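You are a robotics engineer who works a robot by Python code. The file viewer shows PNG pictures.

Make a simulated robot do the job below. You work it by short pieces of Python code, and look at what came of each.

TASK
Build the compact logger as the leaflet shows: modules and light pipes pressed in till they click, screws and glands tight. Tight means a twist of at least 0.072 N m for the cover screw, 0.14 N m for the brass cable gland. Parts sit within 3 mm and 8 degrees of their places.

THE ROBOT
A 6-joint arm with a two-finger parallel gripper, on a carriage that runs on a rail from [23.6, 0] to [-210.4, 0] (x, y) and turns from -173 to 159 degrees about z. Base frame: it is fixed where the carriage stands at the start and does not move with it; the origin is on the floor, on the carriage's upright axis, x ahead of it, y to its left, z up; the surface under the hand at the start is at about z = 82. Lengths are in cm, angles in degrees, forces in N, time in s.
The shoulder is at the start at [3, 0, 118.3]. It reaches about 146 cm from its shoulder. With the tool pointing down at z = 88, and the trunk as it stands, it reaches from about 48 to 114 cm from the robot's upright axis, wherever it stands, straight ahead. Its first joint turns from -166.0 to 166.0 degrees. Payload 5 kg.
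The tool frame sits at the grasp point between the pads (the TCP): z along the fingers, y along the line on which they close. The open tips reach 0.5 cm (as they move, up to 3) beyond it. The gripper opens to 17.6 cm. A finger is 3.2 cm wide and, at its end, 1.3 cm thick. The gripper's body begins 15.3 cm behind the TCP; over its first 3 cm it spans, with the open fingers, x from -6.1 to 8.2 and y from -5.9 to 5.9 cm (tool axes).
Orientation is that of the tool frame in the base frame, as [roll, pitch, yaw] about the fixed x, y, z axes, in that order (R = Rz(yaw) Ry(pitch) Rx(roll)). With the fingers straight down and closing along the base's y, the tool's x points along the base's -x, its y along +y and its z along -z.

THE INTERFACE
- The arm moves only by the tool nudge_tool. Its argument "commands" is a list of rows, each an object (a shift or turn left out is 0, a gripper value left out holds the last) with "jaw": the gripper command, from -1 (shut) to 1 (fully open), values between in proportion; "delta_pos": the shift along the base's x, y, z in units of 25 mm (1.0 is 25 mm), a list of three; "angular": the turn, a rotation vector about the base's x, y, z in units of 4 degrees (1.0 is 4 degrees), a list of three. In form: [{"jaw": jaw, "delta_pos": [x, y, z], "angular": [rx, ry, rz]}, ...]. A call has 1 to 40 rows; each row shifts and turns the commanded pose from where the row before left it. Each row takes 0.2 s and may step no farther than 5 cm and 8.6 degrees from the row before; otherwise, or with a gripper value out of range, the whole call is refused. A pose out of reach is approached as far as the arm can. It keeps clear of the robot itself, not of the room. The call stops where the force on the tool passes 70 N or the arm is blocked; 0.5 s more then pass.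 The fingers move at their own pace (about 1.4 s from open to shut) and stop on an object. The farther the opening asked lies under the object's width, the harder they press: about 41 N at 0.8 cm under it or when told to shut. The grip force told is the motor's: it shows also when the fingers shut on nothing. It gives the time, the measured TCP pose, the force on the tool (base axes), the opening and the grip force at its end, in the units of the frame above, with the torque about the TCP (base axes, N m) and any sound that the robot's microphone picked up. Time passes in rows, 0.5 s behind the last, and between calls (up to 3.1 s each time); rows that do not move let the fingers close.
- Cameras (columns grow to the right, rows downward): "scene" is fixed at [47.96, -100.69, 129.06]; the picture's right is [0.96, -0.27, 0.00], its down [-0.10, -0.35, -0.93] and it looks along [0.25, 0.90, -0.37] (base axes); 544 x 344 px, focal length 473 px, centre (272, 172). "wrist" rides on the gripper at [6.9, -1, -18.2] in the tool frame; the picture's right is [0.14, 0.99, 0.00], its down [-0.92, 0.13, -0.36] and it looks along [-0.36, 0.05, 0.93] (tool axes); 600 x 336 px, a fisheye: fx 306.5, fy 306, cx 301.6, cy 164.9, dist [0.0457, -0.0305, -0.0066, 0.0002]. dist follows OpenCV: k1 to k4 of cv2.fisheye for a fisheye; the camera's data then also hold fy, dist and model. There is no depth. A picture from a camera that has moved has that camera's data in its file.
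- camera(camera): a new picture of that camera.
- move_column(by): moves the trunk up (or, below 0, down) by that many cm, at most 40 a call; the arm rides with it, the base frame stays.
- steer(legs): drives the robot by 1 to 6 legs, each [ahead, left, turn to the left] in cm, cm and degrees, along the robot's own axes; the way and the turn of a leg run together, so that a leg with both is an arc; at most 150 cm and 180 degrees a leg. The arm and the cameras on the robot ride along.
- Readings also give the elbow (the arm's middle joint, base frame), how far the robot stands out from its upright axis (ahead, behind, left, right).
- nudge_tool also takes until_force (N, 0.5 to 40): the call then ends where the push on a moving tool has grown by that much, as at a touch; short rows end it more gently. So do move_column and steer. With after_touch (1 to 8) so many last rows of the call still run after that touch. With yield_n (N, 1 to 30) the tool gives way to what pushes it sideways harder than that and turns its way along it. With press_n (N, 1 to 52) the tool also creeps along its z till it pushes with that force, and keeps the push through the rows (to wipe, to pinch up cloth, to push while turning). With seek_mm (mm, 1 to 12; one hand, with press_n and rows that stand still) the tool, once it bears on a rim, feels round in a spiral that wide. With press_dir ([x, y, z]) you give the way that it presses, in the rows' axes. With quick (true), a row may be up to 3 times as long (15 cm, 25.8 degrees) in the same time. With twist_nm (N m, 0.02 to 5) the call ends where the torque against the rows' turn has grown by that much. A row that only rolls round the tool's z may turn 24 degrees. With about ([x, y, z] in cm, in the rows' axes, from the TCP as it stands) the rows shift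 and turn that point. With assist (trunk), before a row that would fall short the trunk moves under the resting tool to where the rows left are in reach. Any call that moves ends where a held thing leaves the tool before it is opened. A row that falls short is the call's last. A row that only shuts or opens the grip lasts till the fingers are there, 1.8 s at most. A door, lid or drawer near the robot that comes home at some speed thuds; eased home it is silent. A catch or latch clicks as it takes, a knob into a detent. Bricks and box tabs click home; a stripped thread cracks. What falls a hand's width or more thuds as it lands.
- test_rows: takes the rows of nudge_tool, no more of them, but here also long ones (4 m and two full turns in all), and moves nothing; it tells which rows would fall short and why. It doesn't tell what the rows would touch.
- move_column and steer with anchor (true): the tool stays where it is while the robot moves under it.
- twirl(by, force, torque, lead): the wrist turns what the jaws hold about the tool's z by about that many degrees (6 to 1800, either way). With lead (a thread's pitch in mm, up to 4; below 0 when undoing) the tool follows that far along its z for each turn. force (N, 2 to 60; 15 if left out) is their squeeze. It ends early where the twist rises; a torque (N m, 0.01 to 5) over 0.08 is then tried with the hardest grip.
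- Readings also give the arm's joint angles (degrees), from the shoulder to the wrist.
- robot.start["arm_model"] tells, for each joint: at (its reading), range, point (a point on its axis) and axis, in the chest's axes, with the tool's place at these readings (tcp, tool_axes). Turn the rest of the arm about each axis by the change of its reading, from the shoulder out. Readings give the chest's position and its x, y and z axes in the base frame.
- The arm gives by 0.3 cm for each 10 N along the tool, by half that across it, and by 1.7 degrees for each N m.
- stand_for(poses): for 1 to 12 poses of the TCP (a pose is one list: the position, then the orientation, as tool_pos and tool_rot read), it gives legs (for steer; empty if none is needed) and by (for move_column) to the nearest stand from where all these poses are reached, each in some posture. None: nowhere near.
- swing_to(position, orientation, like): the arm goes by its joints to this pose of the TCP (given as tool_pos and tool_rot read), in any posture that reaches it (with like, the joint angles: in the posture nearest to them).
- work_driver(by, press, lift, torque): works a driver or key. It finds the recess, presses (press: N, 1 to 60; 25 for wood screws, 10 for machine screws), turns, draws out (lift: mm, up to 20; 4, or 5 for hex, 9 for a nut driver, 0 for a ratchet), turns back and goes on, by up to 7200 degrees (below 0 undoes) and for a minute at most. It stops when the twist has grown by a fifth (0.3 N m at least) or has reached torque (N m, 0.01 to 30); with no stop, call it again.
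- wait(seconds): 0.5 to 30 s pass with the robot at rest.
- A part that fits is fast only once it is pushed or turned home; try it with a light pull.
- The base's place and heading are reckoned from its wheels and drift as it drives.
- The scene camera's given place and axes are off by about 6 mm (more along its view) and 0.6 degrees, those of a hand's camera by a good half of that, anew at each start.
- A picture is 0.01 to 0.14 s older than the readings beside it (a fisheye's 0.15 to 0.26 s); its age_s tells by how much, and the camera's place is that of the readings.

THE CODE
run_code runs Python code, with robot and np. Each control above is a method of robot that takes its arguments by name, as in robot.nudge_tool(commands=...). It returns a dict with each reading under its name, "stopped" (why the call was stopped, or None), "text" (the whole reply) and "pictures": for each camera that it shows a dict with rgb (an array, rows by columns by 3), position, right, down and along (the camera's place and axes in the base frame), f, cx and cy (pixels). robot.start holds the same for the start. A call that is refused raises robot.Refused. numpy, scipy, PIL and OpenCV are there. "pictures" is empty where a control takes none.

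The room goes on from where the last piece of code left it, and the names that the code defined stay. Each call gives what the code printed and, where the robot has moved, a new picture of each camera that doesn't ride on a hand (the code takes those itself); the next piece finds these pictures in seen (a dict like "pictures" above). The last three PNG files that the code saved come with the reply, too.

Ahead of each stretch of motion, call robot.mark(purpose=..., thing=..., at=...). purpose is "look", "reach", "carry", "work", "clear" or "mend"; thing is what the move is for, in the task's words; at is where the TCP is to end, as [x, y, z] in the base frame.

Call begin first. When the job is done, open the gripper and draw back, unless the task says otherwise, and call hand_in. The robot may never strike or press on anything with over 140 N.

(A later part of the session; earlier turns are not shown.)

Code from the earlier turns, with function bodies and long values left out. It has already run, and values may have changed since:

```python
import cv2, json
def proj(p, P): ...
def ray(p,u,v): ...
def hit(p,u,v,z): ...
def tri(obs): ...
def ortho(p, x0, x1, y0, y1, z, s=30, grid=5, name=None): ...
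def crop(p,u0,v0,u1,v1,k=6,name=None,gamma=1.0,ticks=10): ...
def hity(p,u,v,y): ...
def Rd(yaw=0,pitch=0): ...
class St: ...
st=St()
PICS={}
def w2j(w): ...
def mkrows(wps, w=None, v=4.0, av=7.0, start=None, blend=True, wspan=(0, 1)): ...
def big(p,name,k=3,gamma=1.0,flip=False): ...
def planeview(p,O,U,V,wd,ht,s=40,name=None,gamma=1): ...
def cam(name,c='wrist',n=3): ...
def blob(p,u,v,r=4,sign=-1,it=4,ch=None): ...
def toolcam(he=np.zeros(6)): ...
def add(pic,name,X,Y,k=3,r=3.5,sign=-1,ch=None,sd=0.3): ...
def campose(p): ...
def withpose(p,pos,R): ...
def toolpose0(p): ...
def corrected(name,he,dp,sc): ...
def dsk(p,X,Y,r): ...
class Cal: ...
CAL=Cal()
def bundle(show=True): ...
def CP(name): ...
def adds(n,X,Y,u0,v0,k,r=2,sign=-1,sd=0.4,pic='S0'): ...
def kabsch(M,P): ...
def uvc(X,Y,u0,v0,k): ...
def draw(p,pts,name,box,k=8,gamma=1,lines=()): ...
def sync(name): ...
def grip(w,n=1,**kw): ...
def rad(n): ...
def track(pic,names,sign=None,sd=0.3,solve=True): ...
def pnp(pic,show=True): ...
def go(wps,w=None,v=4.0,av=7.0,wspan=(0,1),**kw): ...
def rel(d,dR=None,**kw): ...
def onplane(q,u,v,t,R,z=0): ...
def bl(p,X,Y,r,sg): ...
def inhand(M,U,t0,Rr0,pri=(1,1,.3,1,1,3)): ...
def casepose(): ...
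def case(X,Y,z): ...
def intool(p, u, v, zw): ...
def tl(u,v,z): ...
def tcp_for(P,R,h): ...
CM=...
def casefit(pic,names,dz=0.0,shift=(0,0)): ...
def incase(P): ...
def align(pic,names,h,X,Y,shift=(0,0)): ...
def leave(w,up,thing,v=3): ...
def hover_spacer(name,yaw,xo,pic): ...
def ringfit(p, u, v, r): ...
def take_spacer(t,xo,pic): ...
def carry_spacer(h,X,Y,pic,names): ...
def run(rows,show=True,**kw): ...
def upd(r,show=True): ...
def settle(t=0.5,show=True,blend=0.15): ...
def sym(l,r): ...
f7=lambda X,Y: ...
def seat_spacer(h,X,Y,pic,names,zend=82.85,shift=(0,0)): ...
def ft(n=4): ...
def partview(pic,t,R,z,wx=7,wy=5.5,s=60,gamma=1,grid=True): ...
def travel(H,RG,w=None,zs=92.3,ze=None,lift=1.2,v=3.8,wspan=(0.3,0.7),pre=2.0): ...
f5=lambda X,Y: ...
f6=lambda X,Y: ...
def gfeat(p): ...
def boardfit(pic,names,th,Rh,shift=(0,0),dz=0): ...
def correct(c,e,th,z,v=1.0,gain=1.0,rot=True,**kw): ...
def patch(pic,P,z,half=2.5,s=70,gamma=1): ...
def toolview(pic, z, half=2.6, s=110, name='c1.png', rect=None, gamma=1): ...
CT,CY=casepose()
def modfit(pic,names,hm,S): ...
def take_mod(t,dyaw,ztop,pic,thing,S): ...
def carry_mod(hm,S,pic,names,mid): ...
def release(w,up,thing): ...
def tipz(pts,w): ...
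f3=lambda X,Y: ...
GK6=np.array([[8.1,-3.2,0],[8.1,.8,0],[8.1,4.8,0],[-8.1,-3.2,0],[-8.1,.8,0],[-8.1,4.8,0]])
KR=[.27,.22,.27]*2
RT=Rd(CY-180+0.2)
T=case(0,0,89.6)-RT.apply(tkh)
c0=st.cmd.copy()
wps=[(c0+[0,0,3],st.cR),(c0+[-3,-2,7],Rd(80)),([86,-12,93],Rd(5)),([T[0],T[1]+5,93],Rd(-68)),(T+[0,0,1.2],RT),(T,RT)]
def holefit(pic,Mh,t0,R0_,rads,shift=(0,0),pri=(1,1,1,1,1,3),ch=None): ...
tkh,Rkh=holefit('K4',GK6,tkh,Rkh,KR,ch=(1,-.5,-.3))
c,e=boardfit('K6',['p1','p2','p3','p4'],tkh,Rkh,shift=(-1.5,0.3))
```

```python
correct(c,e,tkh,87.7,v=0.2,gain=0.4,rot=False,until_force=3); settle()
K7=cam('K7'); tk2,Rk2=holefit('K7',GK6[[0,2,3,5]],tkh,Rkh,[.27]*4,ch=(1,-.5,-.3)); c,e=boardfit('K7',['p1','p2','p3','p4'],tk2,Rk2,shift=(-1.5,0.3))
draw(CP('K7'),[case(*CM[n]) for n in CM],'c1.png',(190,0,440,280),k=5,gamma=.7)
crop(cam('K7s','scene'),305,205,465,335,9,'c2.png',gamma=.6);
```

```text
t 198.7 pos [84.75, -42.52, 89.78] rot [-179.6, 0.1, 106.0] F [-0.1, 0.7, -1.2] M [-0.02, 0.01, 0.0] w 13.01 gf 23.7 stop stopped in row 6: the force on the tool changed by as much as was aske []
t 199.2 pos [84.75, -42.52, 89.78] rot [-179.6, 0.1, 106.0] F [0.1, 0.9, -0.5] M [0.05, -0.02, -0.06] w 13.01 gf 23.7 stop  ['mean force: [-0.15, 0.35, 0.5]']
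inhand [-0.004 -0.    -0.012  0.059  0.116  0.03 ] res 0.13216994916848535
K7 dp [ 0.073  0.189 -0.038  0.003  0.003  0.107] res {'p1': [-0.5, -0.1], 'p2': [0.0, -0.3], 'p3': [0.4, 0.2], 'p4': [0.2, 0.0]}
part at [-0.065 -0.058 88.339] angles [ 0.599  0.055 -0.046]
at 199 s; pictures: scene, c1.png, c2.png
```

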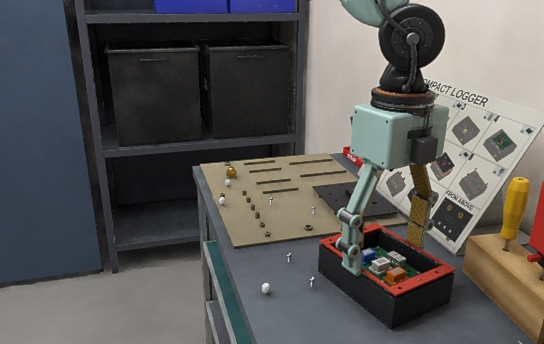

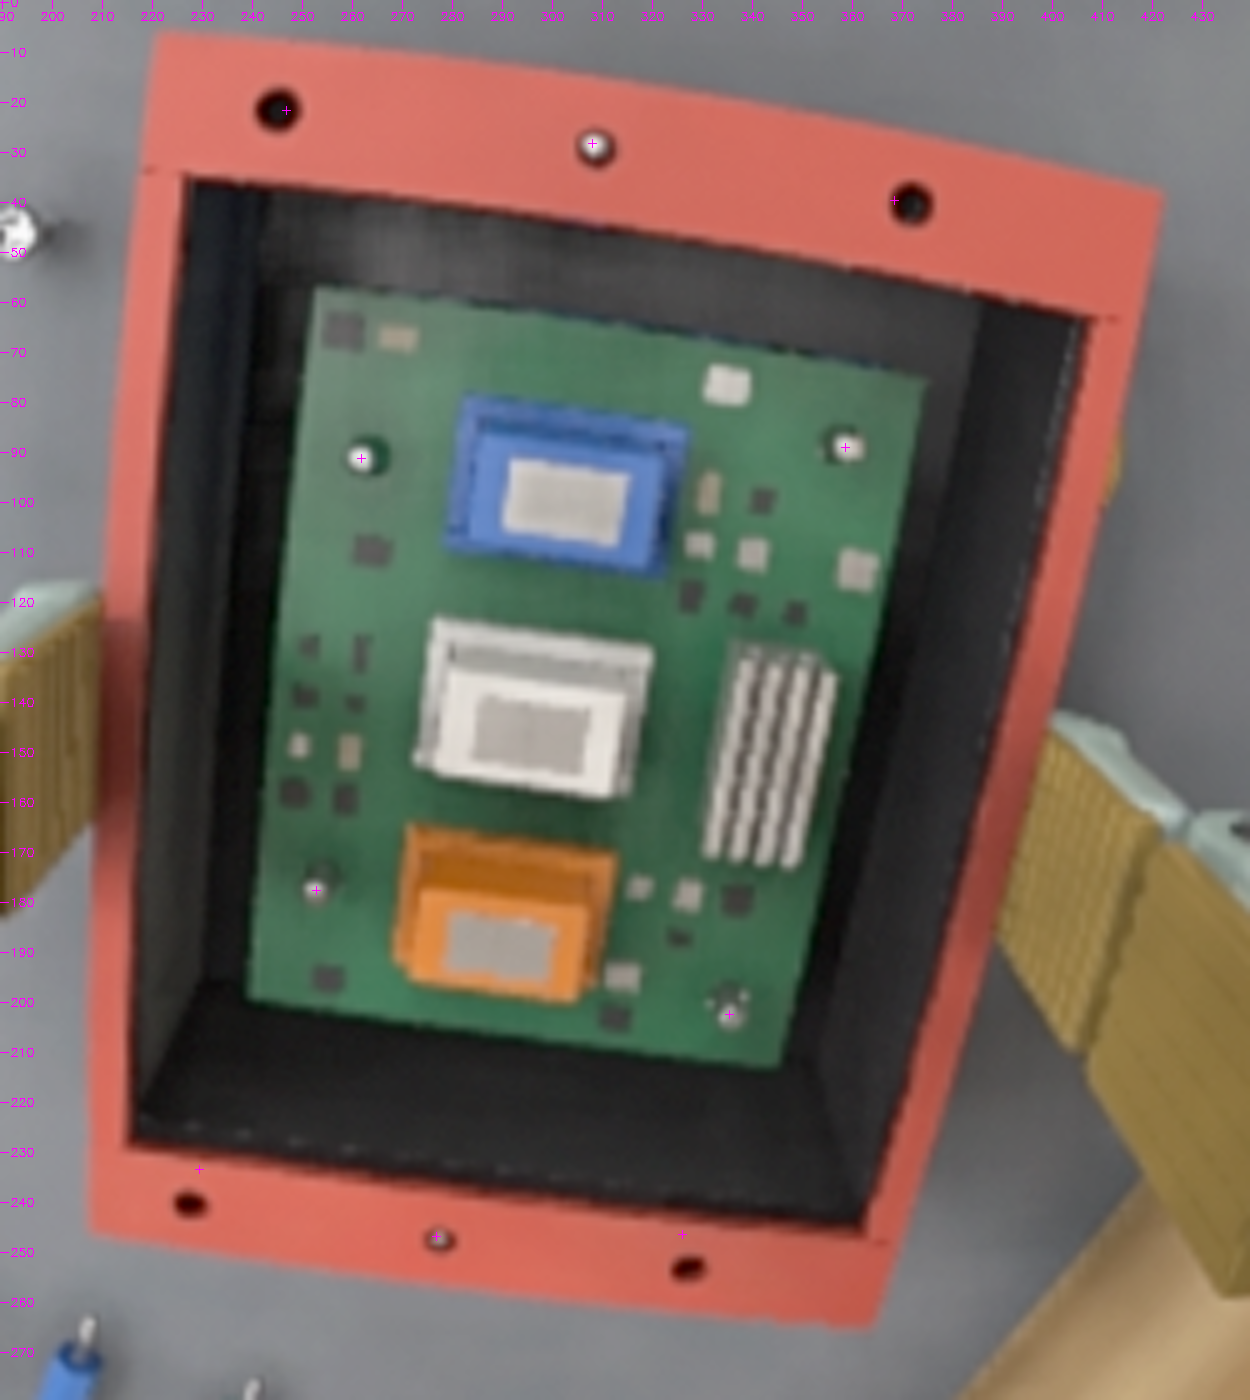

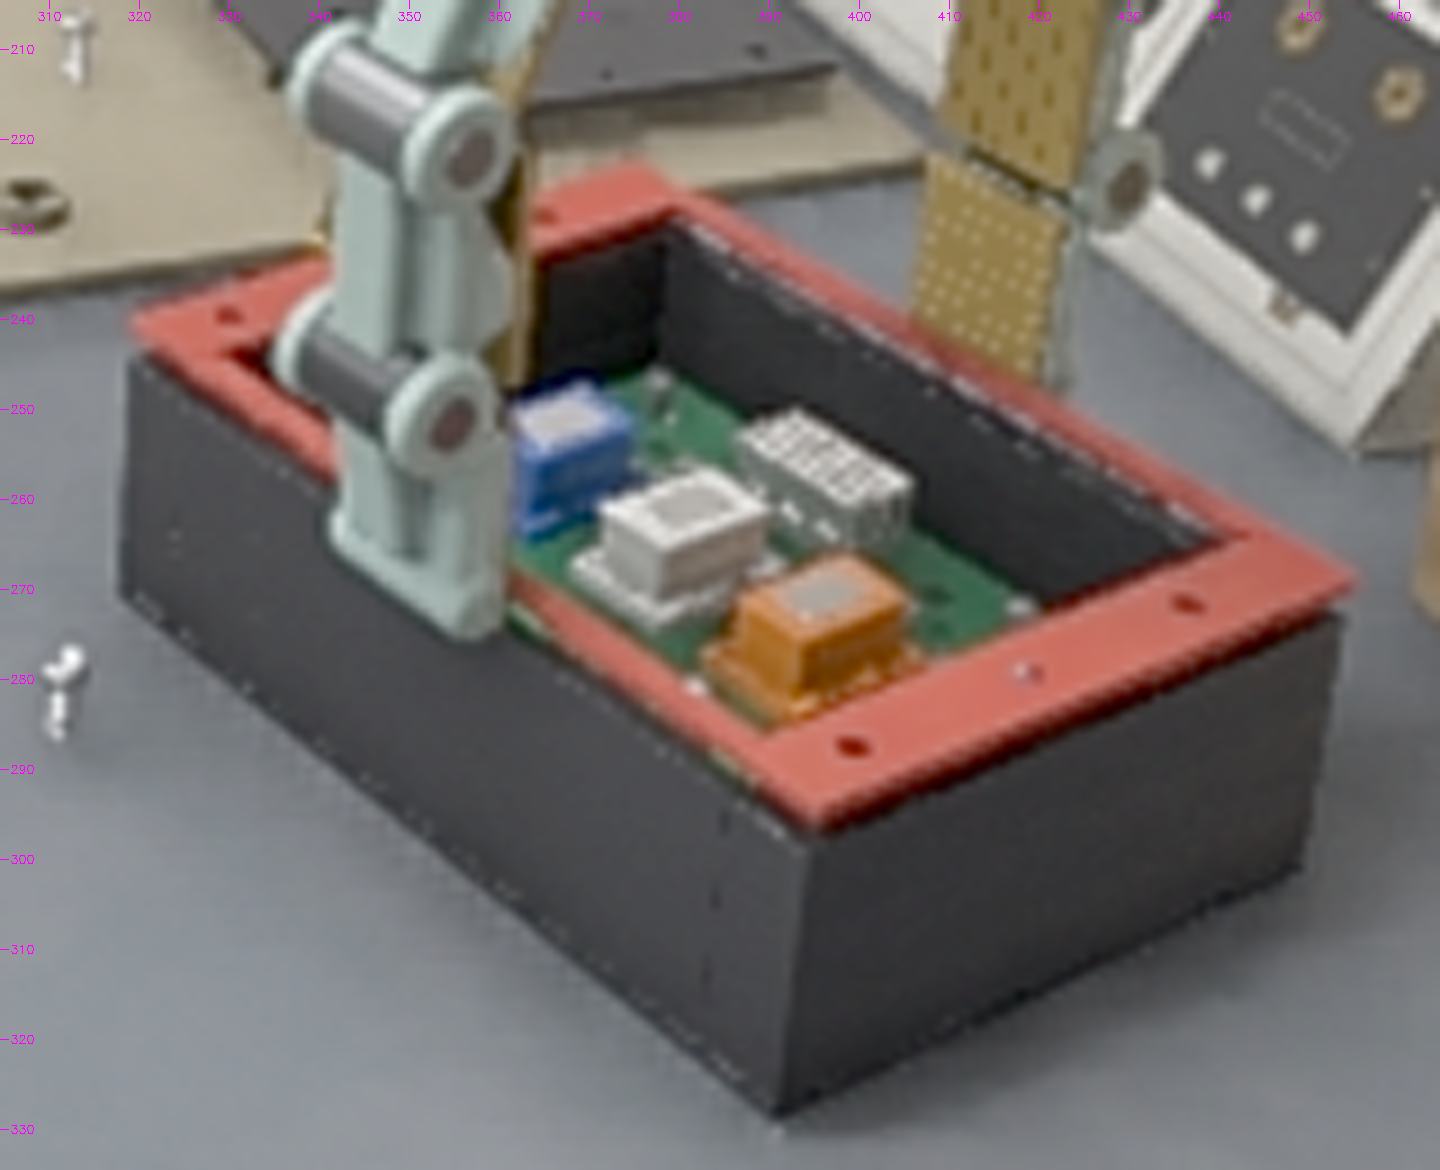

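```python
correct(c,e,tkh,87.65,v=0.2,gain=1.0,rot=False,until_force=4); settle()
K8=cam('K8'); tk2,Rk2=holefit('K8',GK6[[0,2,3,5]],tkh,Rkh,[.27]*4,ch=(1,-.5,-.3)); c,e=boardfit('K8',['p1','p2','p3','p4'],tk2,Rk2,shift=(-1.5,0.3))
crop(cam('K8s','scene'),305,205,465,335,9,'c2.png',gamma=.6);
```

```text
t 200.6 pos [84.55, -42.54, 89.62] rot [-179.8, 0.1, 106.0] F [0.7, 0.3, 1.7] M [0.09, -0.1, -0.03] w 13.01 gf 23.6 stop stopped in row 5: the force on the tool changed by as much as was aske []
t 201.1 pos [84.55, -42.54, 89.62] rot [-179.7, 0.1, 106.0] F [-0.1, -0.2, 1.3] M [0.04, -0.07, -0.01] w 13.01 gf 23.6 stop  ['mean force: [-0.17, 0.52, 1.17]']
inhand [-0.004  0.001 -0.017  0.035  0.154  0.026] res 0.10757949895068464
K8 dp [ 0.126  0.086  0.006 -0.002 -0.002  0.057] res {'p1': [-0.0, -0.2], 'p2': [0.0, 0.0], 'p3': [0.2, 0.3], 'p4': [-0.0, -0.1]}
part at [-0.09   0.016 88.186] angles [ 0.435 -0.096 -0.049]
at 201 s; pictures: scene, c2.png
```

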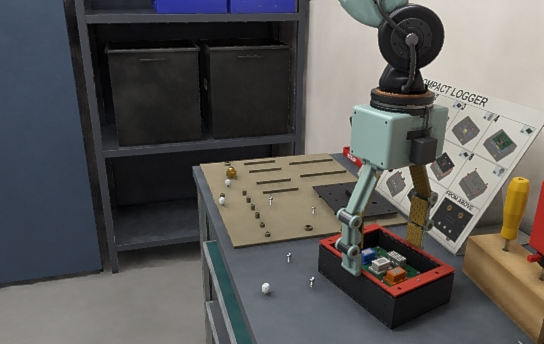

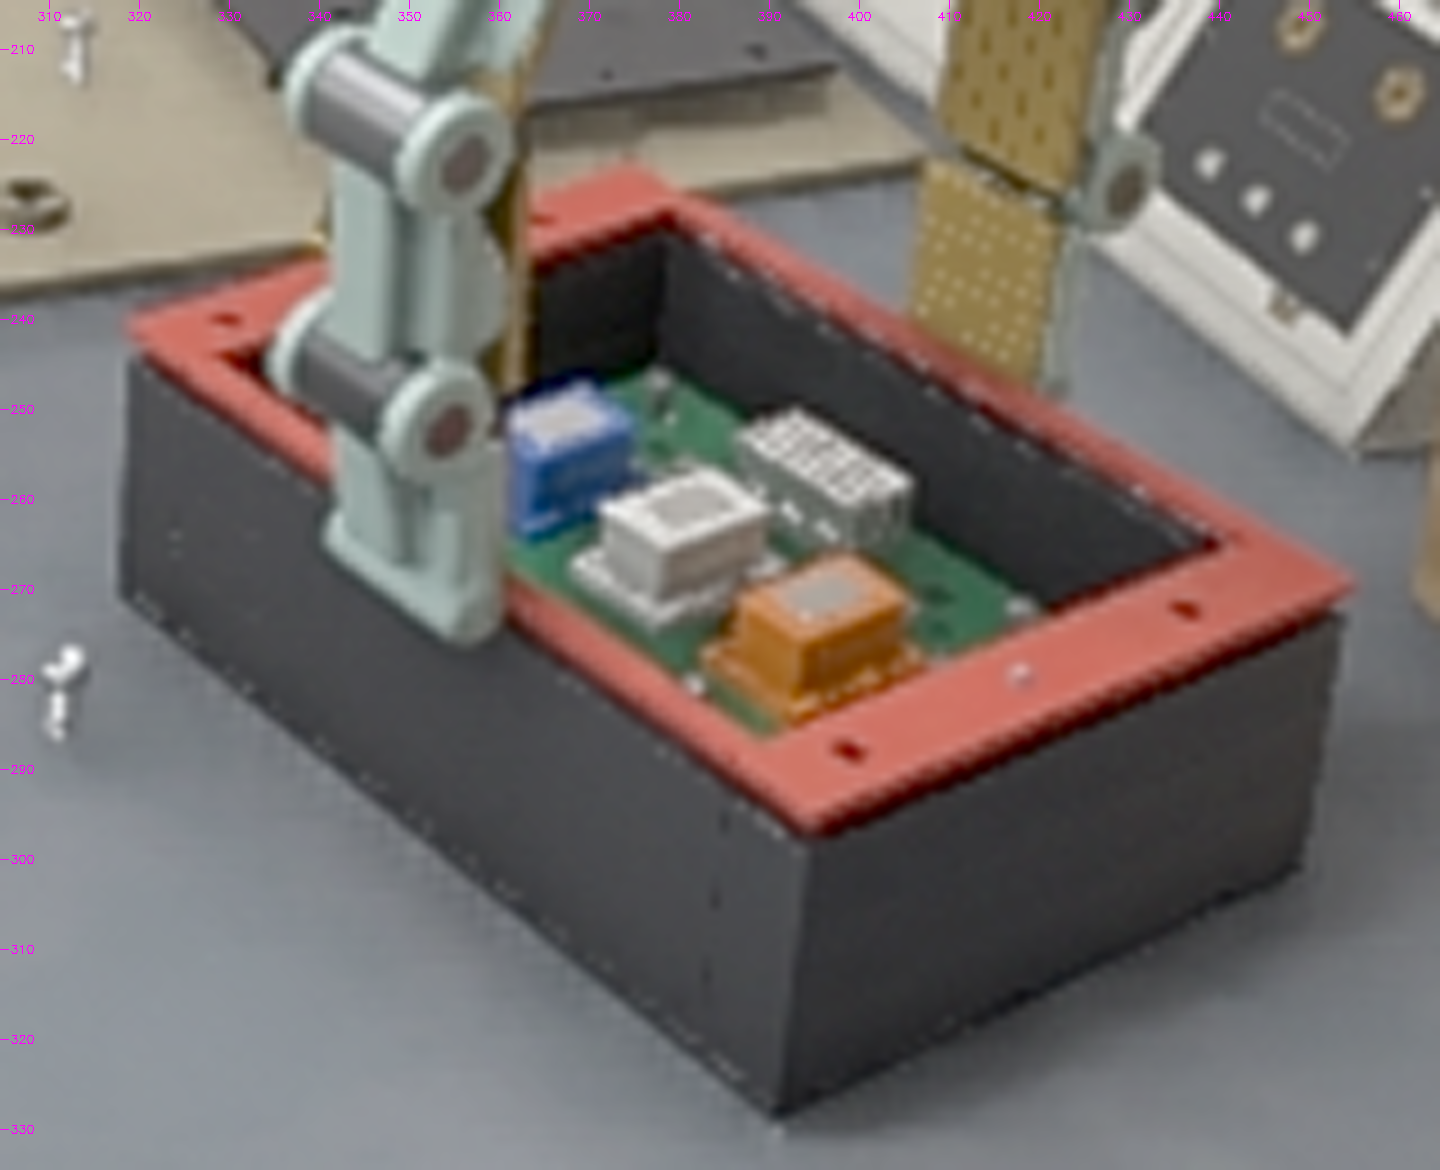

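```python
import inspect
leave(14.4,5,'red gasket'); settle()
cam('K9'); cam('K9s','scene')
from PIL import Image
Image.fromarray(PICS['K9']['rgb']).resize((1500,840),Image.BICUBIC).save('k9.png')
```

```text
t 202.4 pos [84.53, -42.57, 89.62] rot [-179.7, 0.1, 106.0] F [-0.3, -0.5, 0.3] M [-0.01, 0.0, 0.02] w 14.37 gf 0.2 stop  ['mean force: [0.06, -0.02, 0.0]']
at 202 s; pictures: scene, k9.png
```

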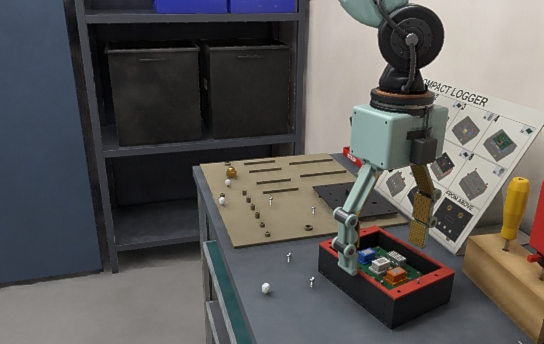

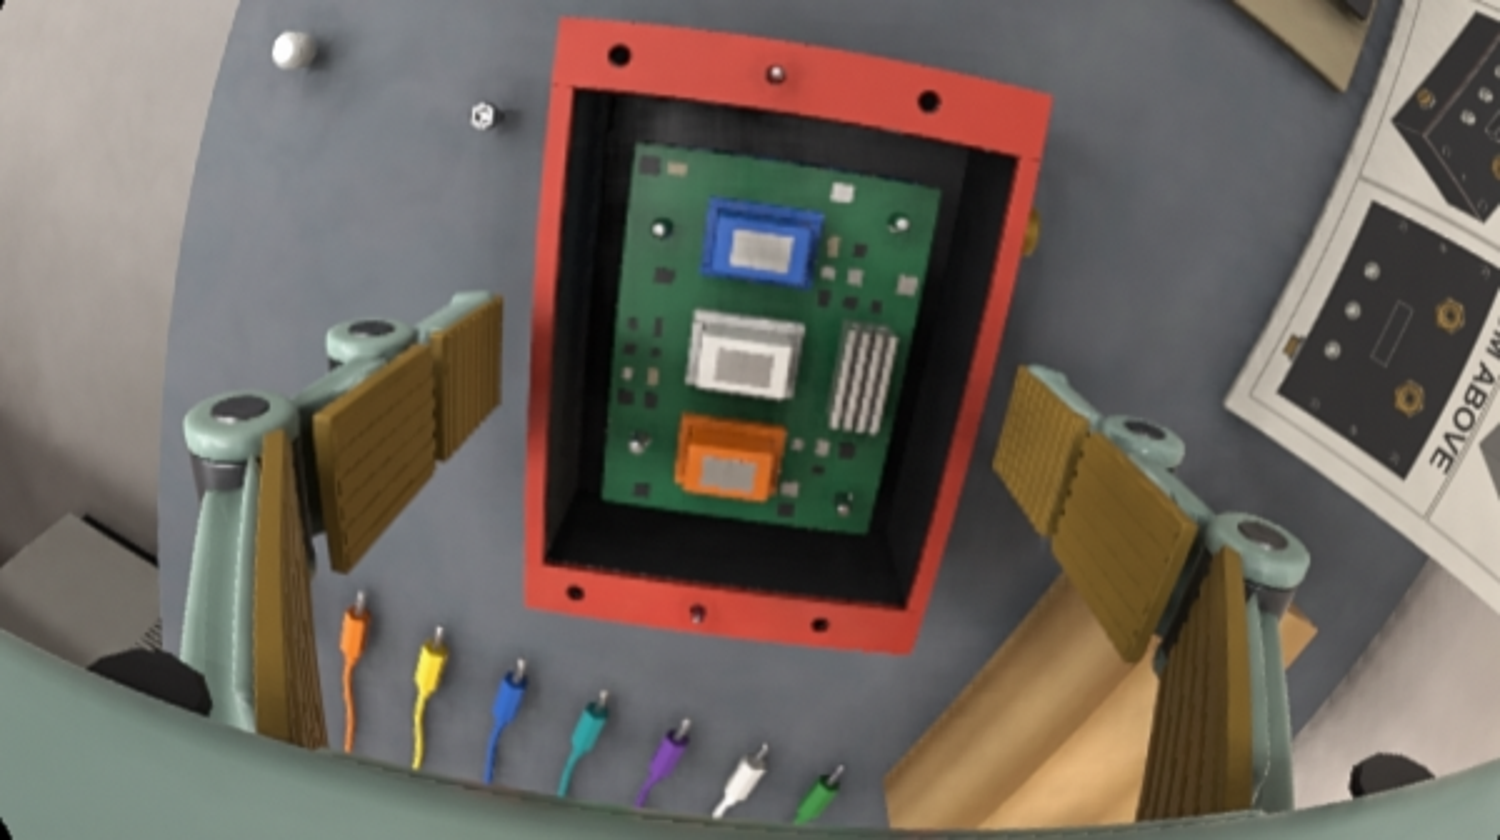

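```python
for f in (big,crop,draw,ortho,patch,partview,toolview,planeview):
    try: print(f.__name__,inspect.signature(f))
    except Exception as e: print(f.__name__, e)
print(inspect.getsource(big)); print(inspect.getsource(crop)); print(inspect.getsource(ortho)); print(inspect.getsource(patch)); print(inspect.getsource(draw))
print(GK6,KR); print(CM)
print({k:v.round(2).tolist() for k,v in CAL.L.items()})
for n,p in PICS.items():
    if p.get('model'): print(n,np.round(p['tcp'],1),np.round(p['R'].as_euler('xyz',degrees=True)),p.get('w'))
```

```text
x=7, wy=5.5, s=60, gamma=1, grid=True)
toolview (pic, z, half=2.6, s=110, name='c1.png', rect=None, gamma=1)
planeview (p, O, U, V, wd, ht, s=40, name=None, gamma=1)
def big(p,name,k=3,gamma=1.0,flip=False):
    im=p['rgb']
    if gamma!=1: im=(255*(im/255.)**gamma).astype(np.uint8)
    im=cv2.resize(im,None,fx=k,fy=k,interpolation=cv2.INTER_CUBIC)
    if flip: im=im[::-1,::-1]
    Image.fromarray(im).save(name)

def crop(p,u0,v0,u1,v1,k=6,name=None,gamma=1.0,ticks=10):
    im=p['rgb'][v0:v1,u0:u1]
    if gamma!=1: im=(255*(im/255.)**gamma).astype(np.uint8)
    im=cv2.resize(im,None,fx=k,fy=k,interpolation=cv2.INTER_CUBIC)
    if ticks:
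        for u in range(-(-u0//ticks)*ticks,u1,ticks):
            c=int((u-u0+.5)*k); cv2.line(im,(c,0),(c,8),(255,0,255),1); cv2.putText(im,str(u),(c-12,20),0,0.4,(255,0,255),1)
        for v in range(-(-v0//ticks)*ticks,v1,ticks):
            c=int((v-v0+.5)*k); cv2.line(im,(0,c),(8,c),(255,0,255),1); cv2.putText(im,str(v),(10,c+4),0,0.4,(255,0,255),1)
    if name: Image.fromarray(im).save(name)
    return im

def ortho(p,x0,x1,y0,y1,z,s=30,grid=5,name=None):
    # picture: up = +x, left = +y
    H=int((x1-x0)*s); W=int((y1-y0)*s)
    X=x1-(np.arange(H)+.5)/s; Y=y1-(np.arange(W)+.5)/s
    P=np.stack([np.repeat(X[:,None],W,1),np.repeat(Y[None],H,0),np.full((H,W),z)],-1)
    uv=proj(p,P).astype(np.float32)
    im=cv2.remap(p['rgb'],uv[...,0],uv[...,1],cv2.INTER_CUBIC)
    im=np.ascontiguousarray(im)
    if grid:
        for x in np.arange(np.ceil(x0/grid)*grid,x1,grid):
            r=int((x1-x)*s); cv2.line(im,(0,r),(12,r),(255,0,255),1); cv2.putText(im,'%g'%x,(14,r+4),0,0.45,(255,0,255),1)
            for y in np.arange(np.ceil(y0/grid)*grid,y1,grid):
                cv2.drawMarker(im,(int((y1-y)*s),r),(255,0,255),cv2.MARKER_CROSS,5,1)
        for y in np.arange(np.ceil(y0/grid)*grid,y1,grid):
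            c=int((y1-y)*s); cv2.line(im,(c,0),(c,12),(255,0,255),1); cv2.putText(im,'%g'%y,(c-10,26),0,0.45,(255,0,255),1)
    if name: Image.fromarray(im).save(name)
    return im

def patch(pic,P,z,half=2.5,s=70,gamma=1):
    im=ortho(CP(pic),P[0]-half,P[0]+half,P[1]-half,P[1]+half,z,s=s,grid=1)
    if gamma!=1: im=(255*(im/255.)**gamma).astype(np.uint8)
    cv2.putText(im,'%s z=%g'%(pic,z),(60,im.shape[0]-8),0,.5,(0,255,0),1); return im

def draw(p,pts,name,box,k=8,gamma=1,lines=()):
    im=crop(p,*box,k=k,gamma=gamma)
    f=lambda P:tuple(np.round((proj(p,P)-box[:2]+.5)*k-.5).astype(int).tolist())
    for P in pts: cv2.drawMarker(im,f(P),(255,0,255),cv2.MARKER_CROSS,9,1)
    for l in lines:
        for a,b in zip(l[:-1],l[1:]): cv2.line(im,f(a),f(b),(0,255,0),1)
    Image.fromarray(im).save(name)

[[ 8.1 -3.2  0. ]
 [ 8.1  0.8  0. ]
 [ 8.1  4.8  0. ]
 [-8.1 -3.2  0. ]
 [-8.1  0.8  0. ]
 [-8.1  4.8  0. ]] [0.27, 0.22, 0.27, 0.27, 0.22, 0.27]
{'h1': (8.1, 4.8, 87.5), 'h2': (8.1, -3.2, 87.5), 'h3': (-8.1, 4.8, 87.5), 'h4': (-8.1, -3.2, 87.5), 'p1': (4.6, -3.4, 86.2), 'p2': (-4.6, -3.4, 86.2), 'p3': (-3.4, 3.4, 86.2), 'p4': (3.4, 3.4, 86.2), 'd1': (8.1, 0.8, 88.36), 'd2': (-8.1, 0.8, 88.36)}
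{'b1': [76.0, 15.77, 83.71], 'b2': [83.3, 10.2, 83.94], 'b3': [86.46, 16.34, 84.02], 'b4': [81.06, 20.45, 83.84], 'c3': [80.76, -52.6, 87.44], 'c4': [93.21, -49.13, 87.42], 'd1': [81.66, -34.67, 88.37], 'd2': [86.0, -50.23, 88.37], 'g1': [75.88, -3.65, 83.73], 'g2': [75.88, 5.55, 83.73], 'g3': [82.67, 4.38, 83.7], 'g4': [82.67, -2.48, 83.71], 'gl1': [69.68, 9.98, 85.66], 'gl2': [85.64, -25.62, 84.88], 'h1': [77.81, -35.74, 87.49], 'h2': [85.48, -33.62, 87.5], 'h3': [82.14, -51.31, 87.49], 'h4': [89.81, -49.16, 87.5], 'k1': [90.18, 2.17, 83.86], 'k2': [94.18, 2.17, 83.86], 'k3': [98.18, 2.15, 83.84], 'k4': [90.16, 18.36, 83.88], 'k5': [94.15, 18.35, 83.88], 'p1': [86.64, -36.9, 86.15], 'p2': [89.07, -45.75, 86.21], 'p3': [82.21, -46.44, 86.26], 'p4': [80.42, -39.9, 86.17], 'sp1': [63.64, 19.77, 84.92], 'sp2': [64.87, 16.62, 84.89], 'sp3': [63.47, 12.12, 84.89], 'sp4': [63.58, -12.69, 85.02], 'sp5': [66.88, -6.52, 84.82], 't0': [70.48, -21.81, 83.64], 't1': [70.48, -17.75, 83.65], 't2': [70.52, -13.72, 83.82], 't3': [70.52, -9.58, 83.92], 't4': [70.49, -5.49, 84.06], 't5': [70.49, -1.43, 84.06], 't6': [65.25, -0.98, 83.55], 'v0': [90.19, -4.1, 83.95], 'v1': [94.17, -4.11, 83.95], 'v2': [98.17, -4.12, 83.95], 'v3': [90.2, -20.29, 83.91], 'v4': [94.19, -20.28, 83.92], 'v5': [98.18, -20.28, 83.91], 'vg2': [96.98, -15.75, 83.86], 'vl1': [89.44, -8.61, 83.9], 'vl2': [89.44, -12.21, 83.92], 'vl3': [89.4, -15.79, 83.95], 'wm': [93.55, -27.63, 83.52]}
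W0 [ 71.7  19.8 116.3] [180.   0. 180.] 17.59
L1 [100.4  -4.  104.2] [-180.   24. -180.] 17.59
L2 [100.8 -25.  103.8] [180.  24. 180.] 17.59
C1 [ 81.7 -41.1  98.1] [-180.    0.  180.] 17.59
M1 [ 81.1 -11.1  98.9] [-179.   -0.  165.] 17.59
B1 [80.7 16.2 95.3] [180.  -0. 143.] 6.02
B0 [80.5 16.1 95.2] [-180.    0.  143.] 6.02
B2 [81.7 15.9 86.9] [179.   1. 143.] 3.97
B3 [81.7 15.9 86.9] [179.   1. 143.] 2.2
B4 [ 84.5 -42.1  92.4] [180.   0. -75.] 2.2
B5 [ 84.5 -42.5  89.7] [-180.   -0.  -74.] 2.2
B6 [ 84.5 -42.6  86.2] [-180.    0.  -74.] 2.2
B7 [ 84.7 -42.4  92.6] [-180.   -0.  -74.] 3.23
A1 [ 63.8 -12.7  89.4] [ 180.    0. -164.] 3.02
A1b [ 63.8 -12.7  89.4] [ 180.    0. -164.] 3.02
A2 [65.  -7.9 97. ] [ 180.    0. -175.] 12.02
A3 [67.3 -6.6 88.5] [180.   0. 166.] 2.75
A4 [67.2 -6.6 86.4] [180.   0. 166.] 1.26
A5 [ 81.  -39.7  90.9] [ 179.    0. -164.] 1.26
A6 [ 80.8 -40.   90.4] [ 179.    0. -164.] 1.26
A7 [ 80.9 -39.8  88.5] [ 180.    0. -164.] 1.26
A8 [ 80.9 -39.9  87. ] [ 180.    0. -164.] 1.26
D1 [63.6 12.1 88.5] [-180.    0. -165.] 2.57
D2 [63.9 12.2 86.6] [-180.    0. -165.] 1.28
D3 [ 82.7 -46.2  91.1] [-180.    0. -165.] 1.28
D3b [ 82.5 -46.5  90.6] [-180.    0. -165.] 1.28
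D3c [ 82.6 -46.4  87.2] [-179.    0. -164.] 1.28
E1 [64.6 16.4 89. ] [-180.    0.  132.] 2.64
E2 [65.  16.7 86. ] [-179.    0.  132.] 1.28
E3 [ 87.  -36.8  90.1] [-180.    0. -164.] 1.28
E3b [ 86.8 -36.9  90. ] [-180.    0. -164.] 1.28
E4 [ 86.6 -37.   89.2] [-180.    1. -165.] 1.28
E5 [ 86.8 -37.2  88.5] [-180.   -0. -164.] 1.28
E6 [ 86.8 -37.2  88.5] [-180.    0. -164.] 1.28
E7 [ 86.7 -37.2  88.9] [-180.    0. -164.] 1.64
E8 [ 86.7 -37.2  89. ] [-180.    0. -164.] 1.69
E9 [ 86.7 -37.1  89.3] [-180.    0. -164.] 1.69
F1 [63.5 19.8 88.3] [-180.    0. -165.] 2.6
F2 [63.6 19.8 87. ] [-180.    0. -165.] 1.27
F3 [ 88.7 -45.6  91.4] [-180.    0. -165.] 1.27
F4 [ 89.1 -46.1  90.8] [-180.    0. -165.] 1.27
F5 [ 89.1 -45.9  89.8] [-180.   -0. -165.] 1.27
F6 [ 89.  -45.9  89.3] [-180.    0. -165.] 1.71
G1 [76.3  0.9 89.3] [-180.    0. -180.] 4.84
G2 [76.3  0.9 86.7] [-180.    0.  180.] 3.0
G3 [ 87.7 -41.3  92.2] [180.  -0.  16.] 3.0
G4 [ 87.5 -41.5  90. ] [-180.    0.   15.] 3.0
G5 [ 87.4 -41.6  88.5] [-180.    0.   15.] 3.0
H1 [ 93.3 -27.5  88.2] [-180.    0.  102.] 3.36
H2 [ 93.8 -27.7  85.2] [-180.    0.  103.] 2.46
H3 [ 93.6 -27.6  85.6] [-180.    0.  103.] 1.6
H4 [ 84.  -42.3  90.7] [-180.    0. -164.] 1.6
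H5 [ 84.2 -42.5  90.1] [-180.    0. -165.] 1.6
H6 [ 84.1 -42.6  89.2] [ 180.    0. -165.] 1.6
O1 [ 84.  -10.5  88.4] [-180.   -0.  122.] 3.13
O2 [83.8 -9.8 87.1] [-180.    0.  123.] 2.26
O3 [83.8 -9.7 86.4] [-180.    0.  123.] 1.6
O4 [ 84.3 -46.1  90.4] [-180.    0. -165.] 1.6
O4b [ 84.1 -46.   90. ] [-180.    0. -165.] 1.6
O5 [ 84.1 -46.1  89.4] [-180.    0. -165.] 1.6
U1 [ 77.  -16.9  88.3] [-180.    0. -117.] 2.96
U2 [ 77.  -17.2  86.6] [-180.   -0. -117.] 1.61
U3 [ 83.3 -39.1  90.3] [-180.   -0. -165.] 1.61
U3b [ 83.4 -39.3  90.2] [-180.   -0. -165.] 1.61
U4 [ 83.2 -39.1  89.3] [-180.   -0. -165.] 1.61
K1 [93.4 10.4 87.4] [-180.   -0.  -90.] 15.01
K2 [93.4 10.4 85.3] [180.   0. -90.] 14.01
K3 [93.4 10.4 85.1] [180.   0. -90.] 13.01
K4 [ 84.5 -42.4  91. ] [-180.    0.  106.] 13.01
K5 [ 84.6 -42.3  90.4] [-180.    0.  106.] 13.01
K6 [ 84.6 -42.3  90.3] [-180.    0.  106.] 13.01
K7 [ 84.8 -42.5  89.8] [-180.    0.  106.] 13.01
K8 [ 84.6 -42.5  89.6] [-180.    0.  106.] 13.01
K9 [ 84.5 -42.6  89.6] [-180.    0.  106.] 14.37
at 202 s; pictures: none, as the robot has not moved
```

```python
t9,R9=holefit('K9',GK6[[0,2,3,5]],tkh+[0,0,0.35],Rkh,[0.27]*4)
print(tkh,t9, 'world', st.pos+st.R.apply(t9), incase(st.pos+st.R.apply(t9)), (st.R*R9).as_euler('xyz',degrees=True))
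ims=[]
for n in ['L1','L2','M1','K1','H1','G1']:
    im=ortho(CP(n),85,102,-23,-1.5,83.93,s=28,grid=2); im=(255*(im/255.)**0.55).astype(np.uint8); cv2.putText(im,n,(60,im.shape[0]-8),0,.6,(0,255,0),1); ims.append(im)
Image.fromarray(np.vstack([np.hstack(ims[:3]),np.hstack(ims[3:])])).save('c1.png')
crop(PICS['K9s'],290,165,470,335,k=7,name='c2.png',gamma=0.6)
big(PICS['L1'],'c3.png',k=3,gamma=0.7)
```

```text
inhand [ 0.036  0.056  0.114 -0.24  -0.036 -0.008] res 0.13327555256296364
[0.055 0.031 1.431] [0.091 0.087 1.895] world [ 84.58  -42.464  87.725] [-0.211  0.062 87.725] [  0.206   0.082 105.523]
at 202 s; pictures: c1.png, c2.png, c3.png
```

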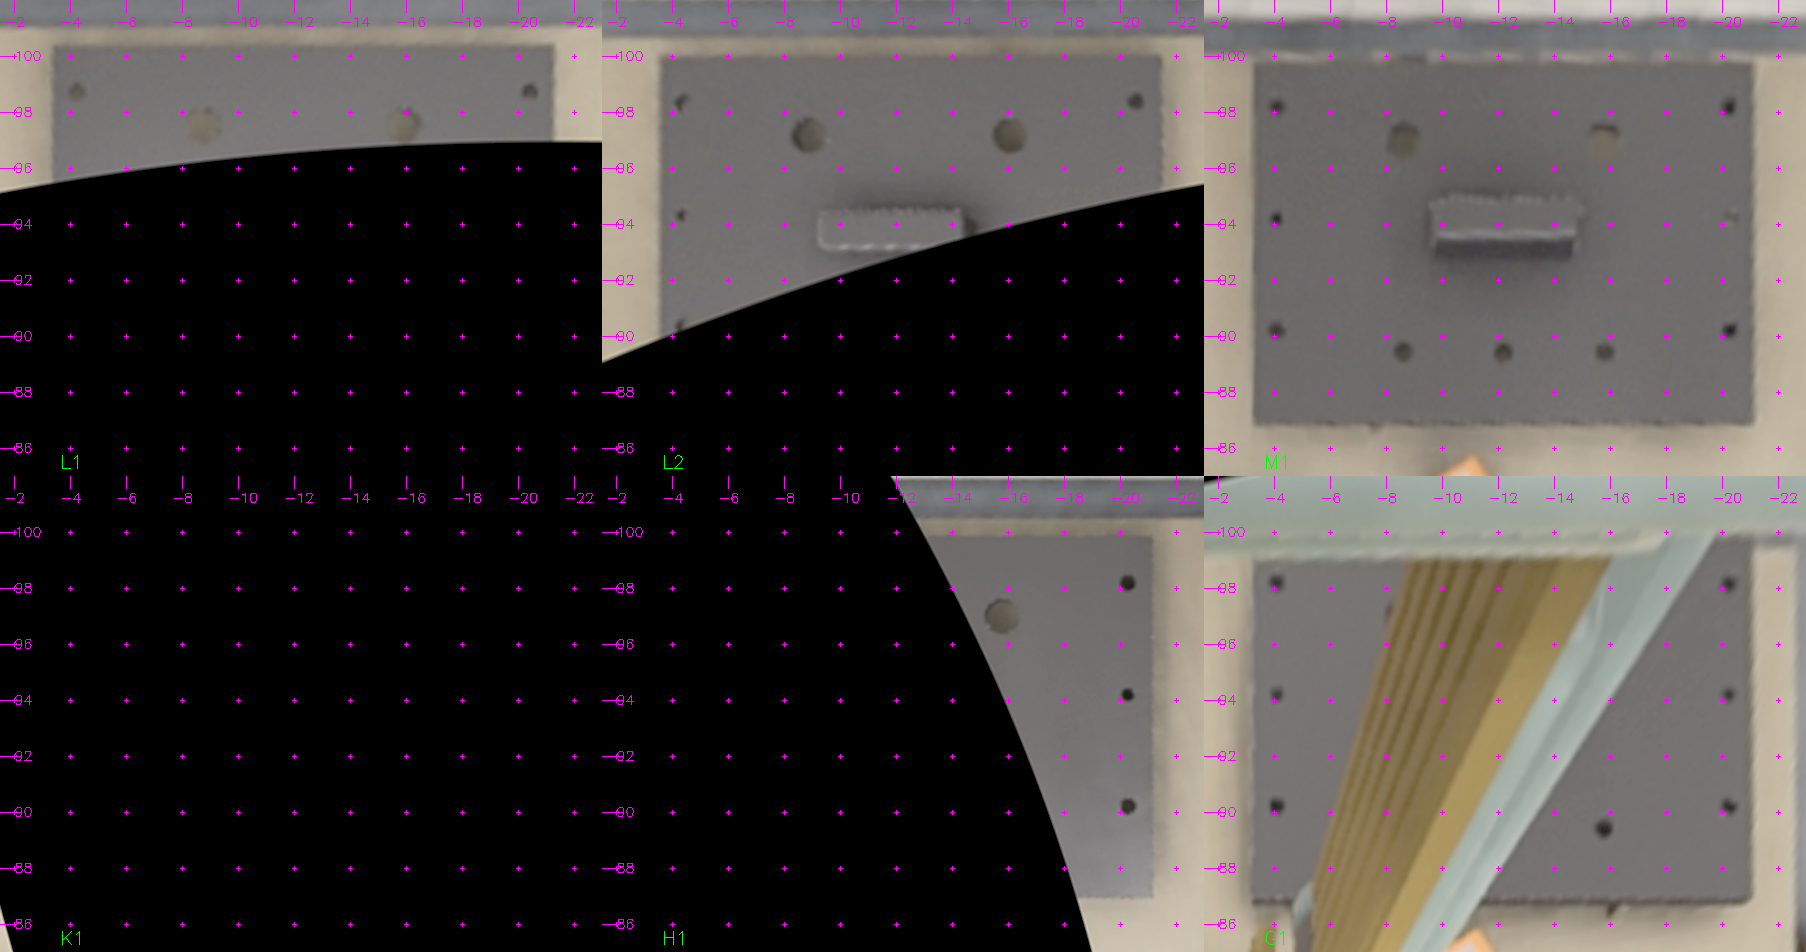

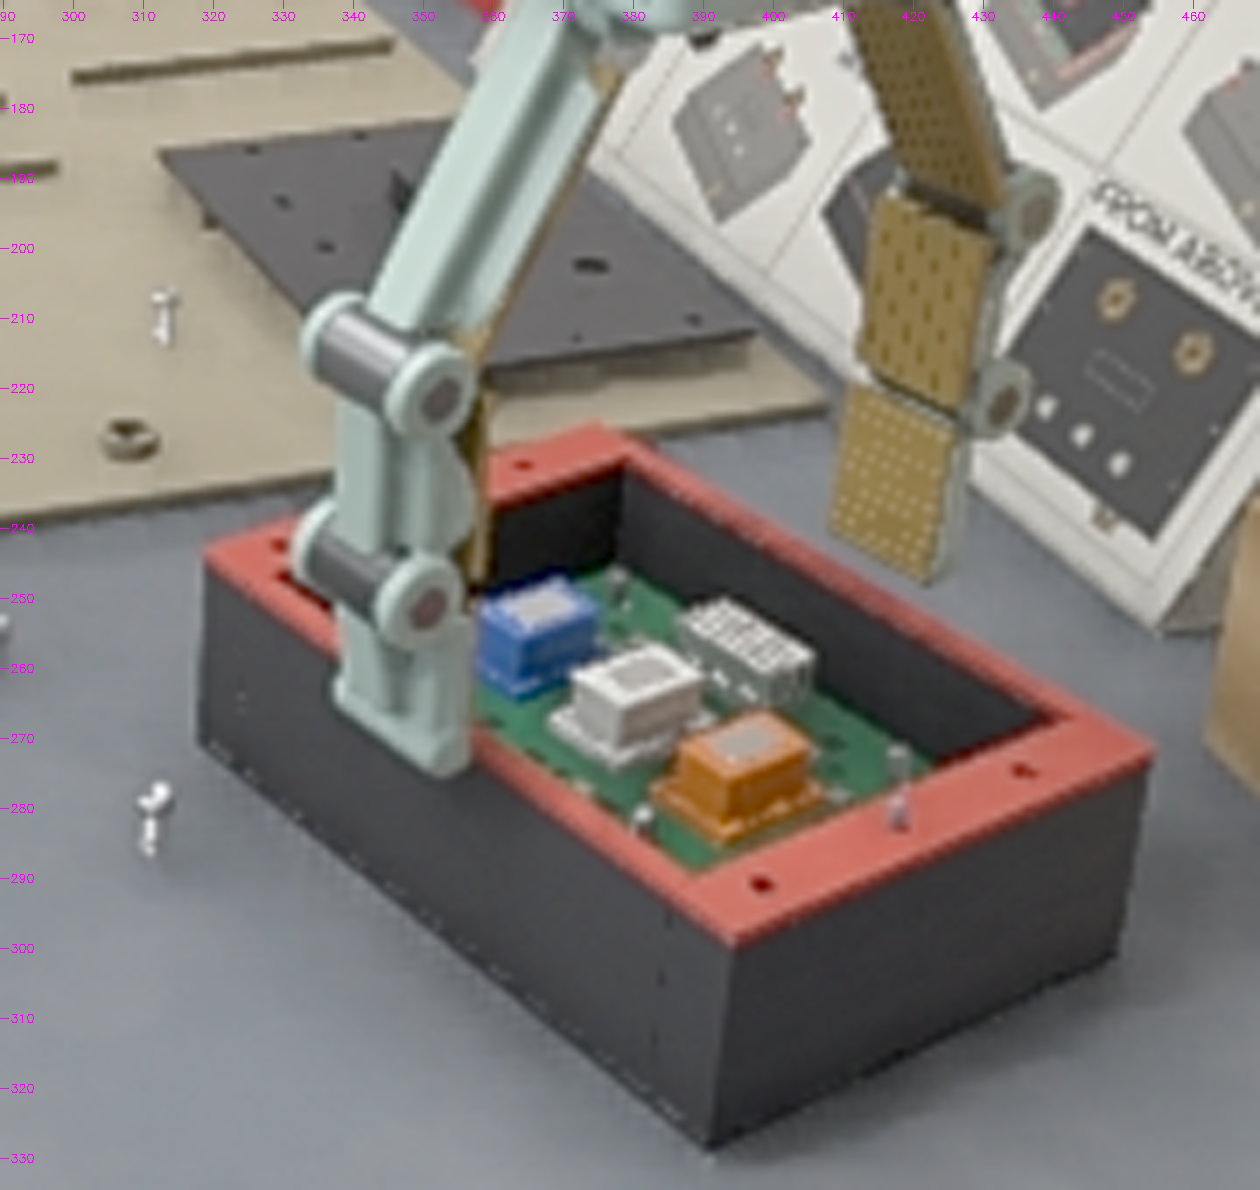

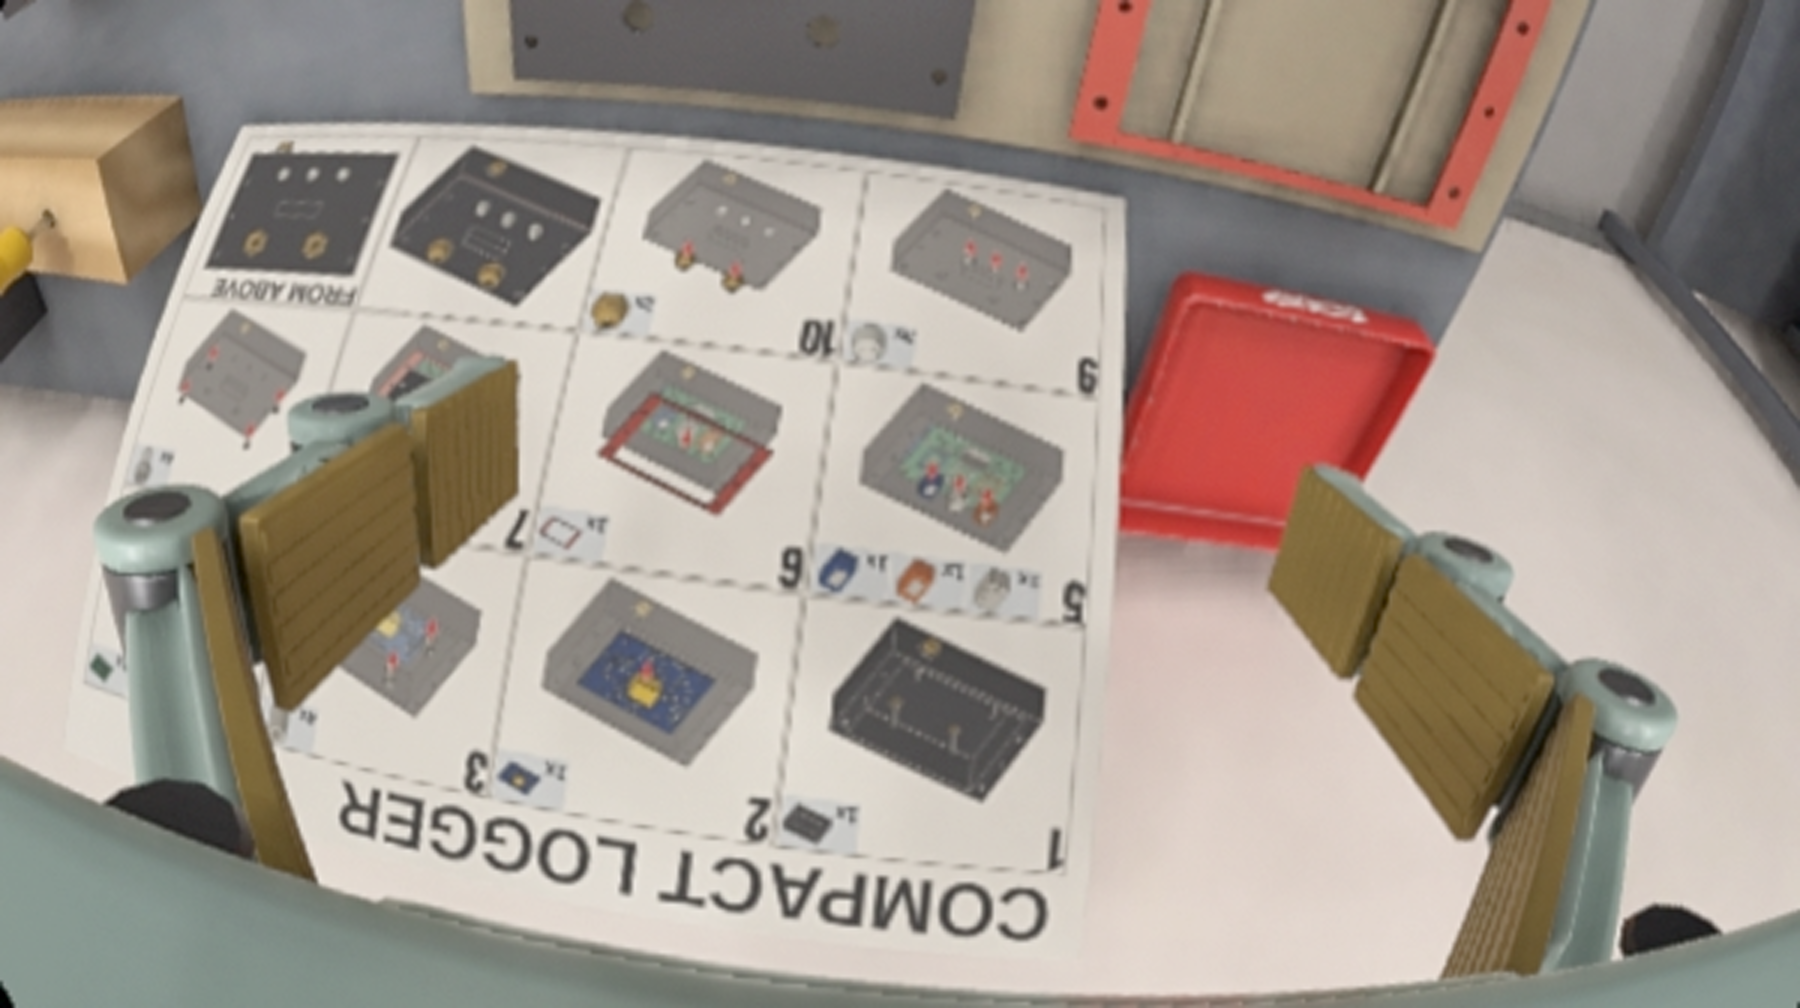

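```python
VC=np.array([93.385,-12.2,83.93]); RG=Rd(-90)
robot.mark(purpose='reach',thing='cover',at=[93.39,-12.2,87.05])
travel(np.array([93.39,-12.2,88.7]),RG,w=3.2,zs=92.0,wspan=(0.25,0.8))
cam('V1')
big(PICS['V1'],'c1.png',k=3,gamma=0.7)
toolview('V1',st.pos[2]-85.43,half=3.5,s=100,name='c2.png',rect=(2.5,0.65),gamma=0.6)
```

```text
t 205.8 pos [93.53, -12.19, 88.68] rot [-179.7, 0.0, 90.1] F [-1.0, -0.5, 0.6] M [-0.01, -0.03, 0.0] w 3.2 gf 0.0 stop  ['mean force: [-0.27, 0.29, -0.29]']
Traceback (most recent call last):
  File "code90", line 6, in <module>
    toolview('V1',st.pos[2]-85.43,half=3.5,s=100,name='c2.png',rect=(2.5,0.65),gamma=0.6)
    ~~~~~~~~^^^^^^^^^^^^^^^^^^^^^^^^^^^^^^^^^^^^^^^^^^^^^^^^^^^^^^^^^^^^^^^^^^^^^^^^^^^^^
  File "code60", line 16, in toolview
    x,y,a,lx,ly=rect; R=Rot.from_euler('z',a,degrees=True); P=[R.apply([i*lx/2,j*ly/2,0])+[x,y,0] for i,j in ((1,1),(1,-1),(-1,-1),(-1,1),(1,1))]
    ^^^^^^^^^^^
ValueError: not enough values to unpack (expected 5, got 2)
at 206 s; pictures: scene, c1.png
```

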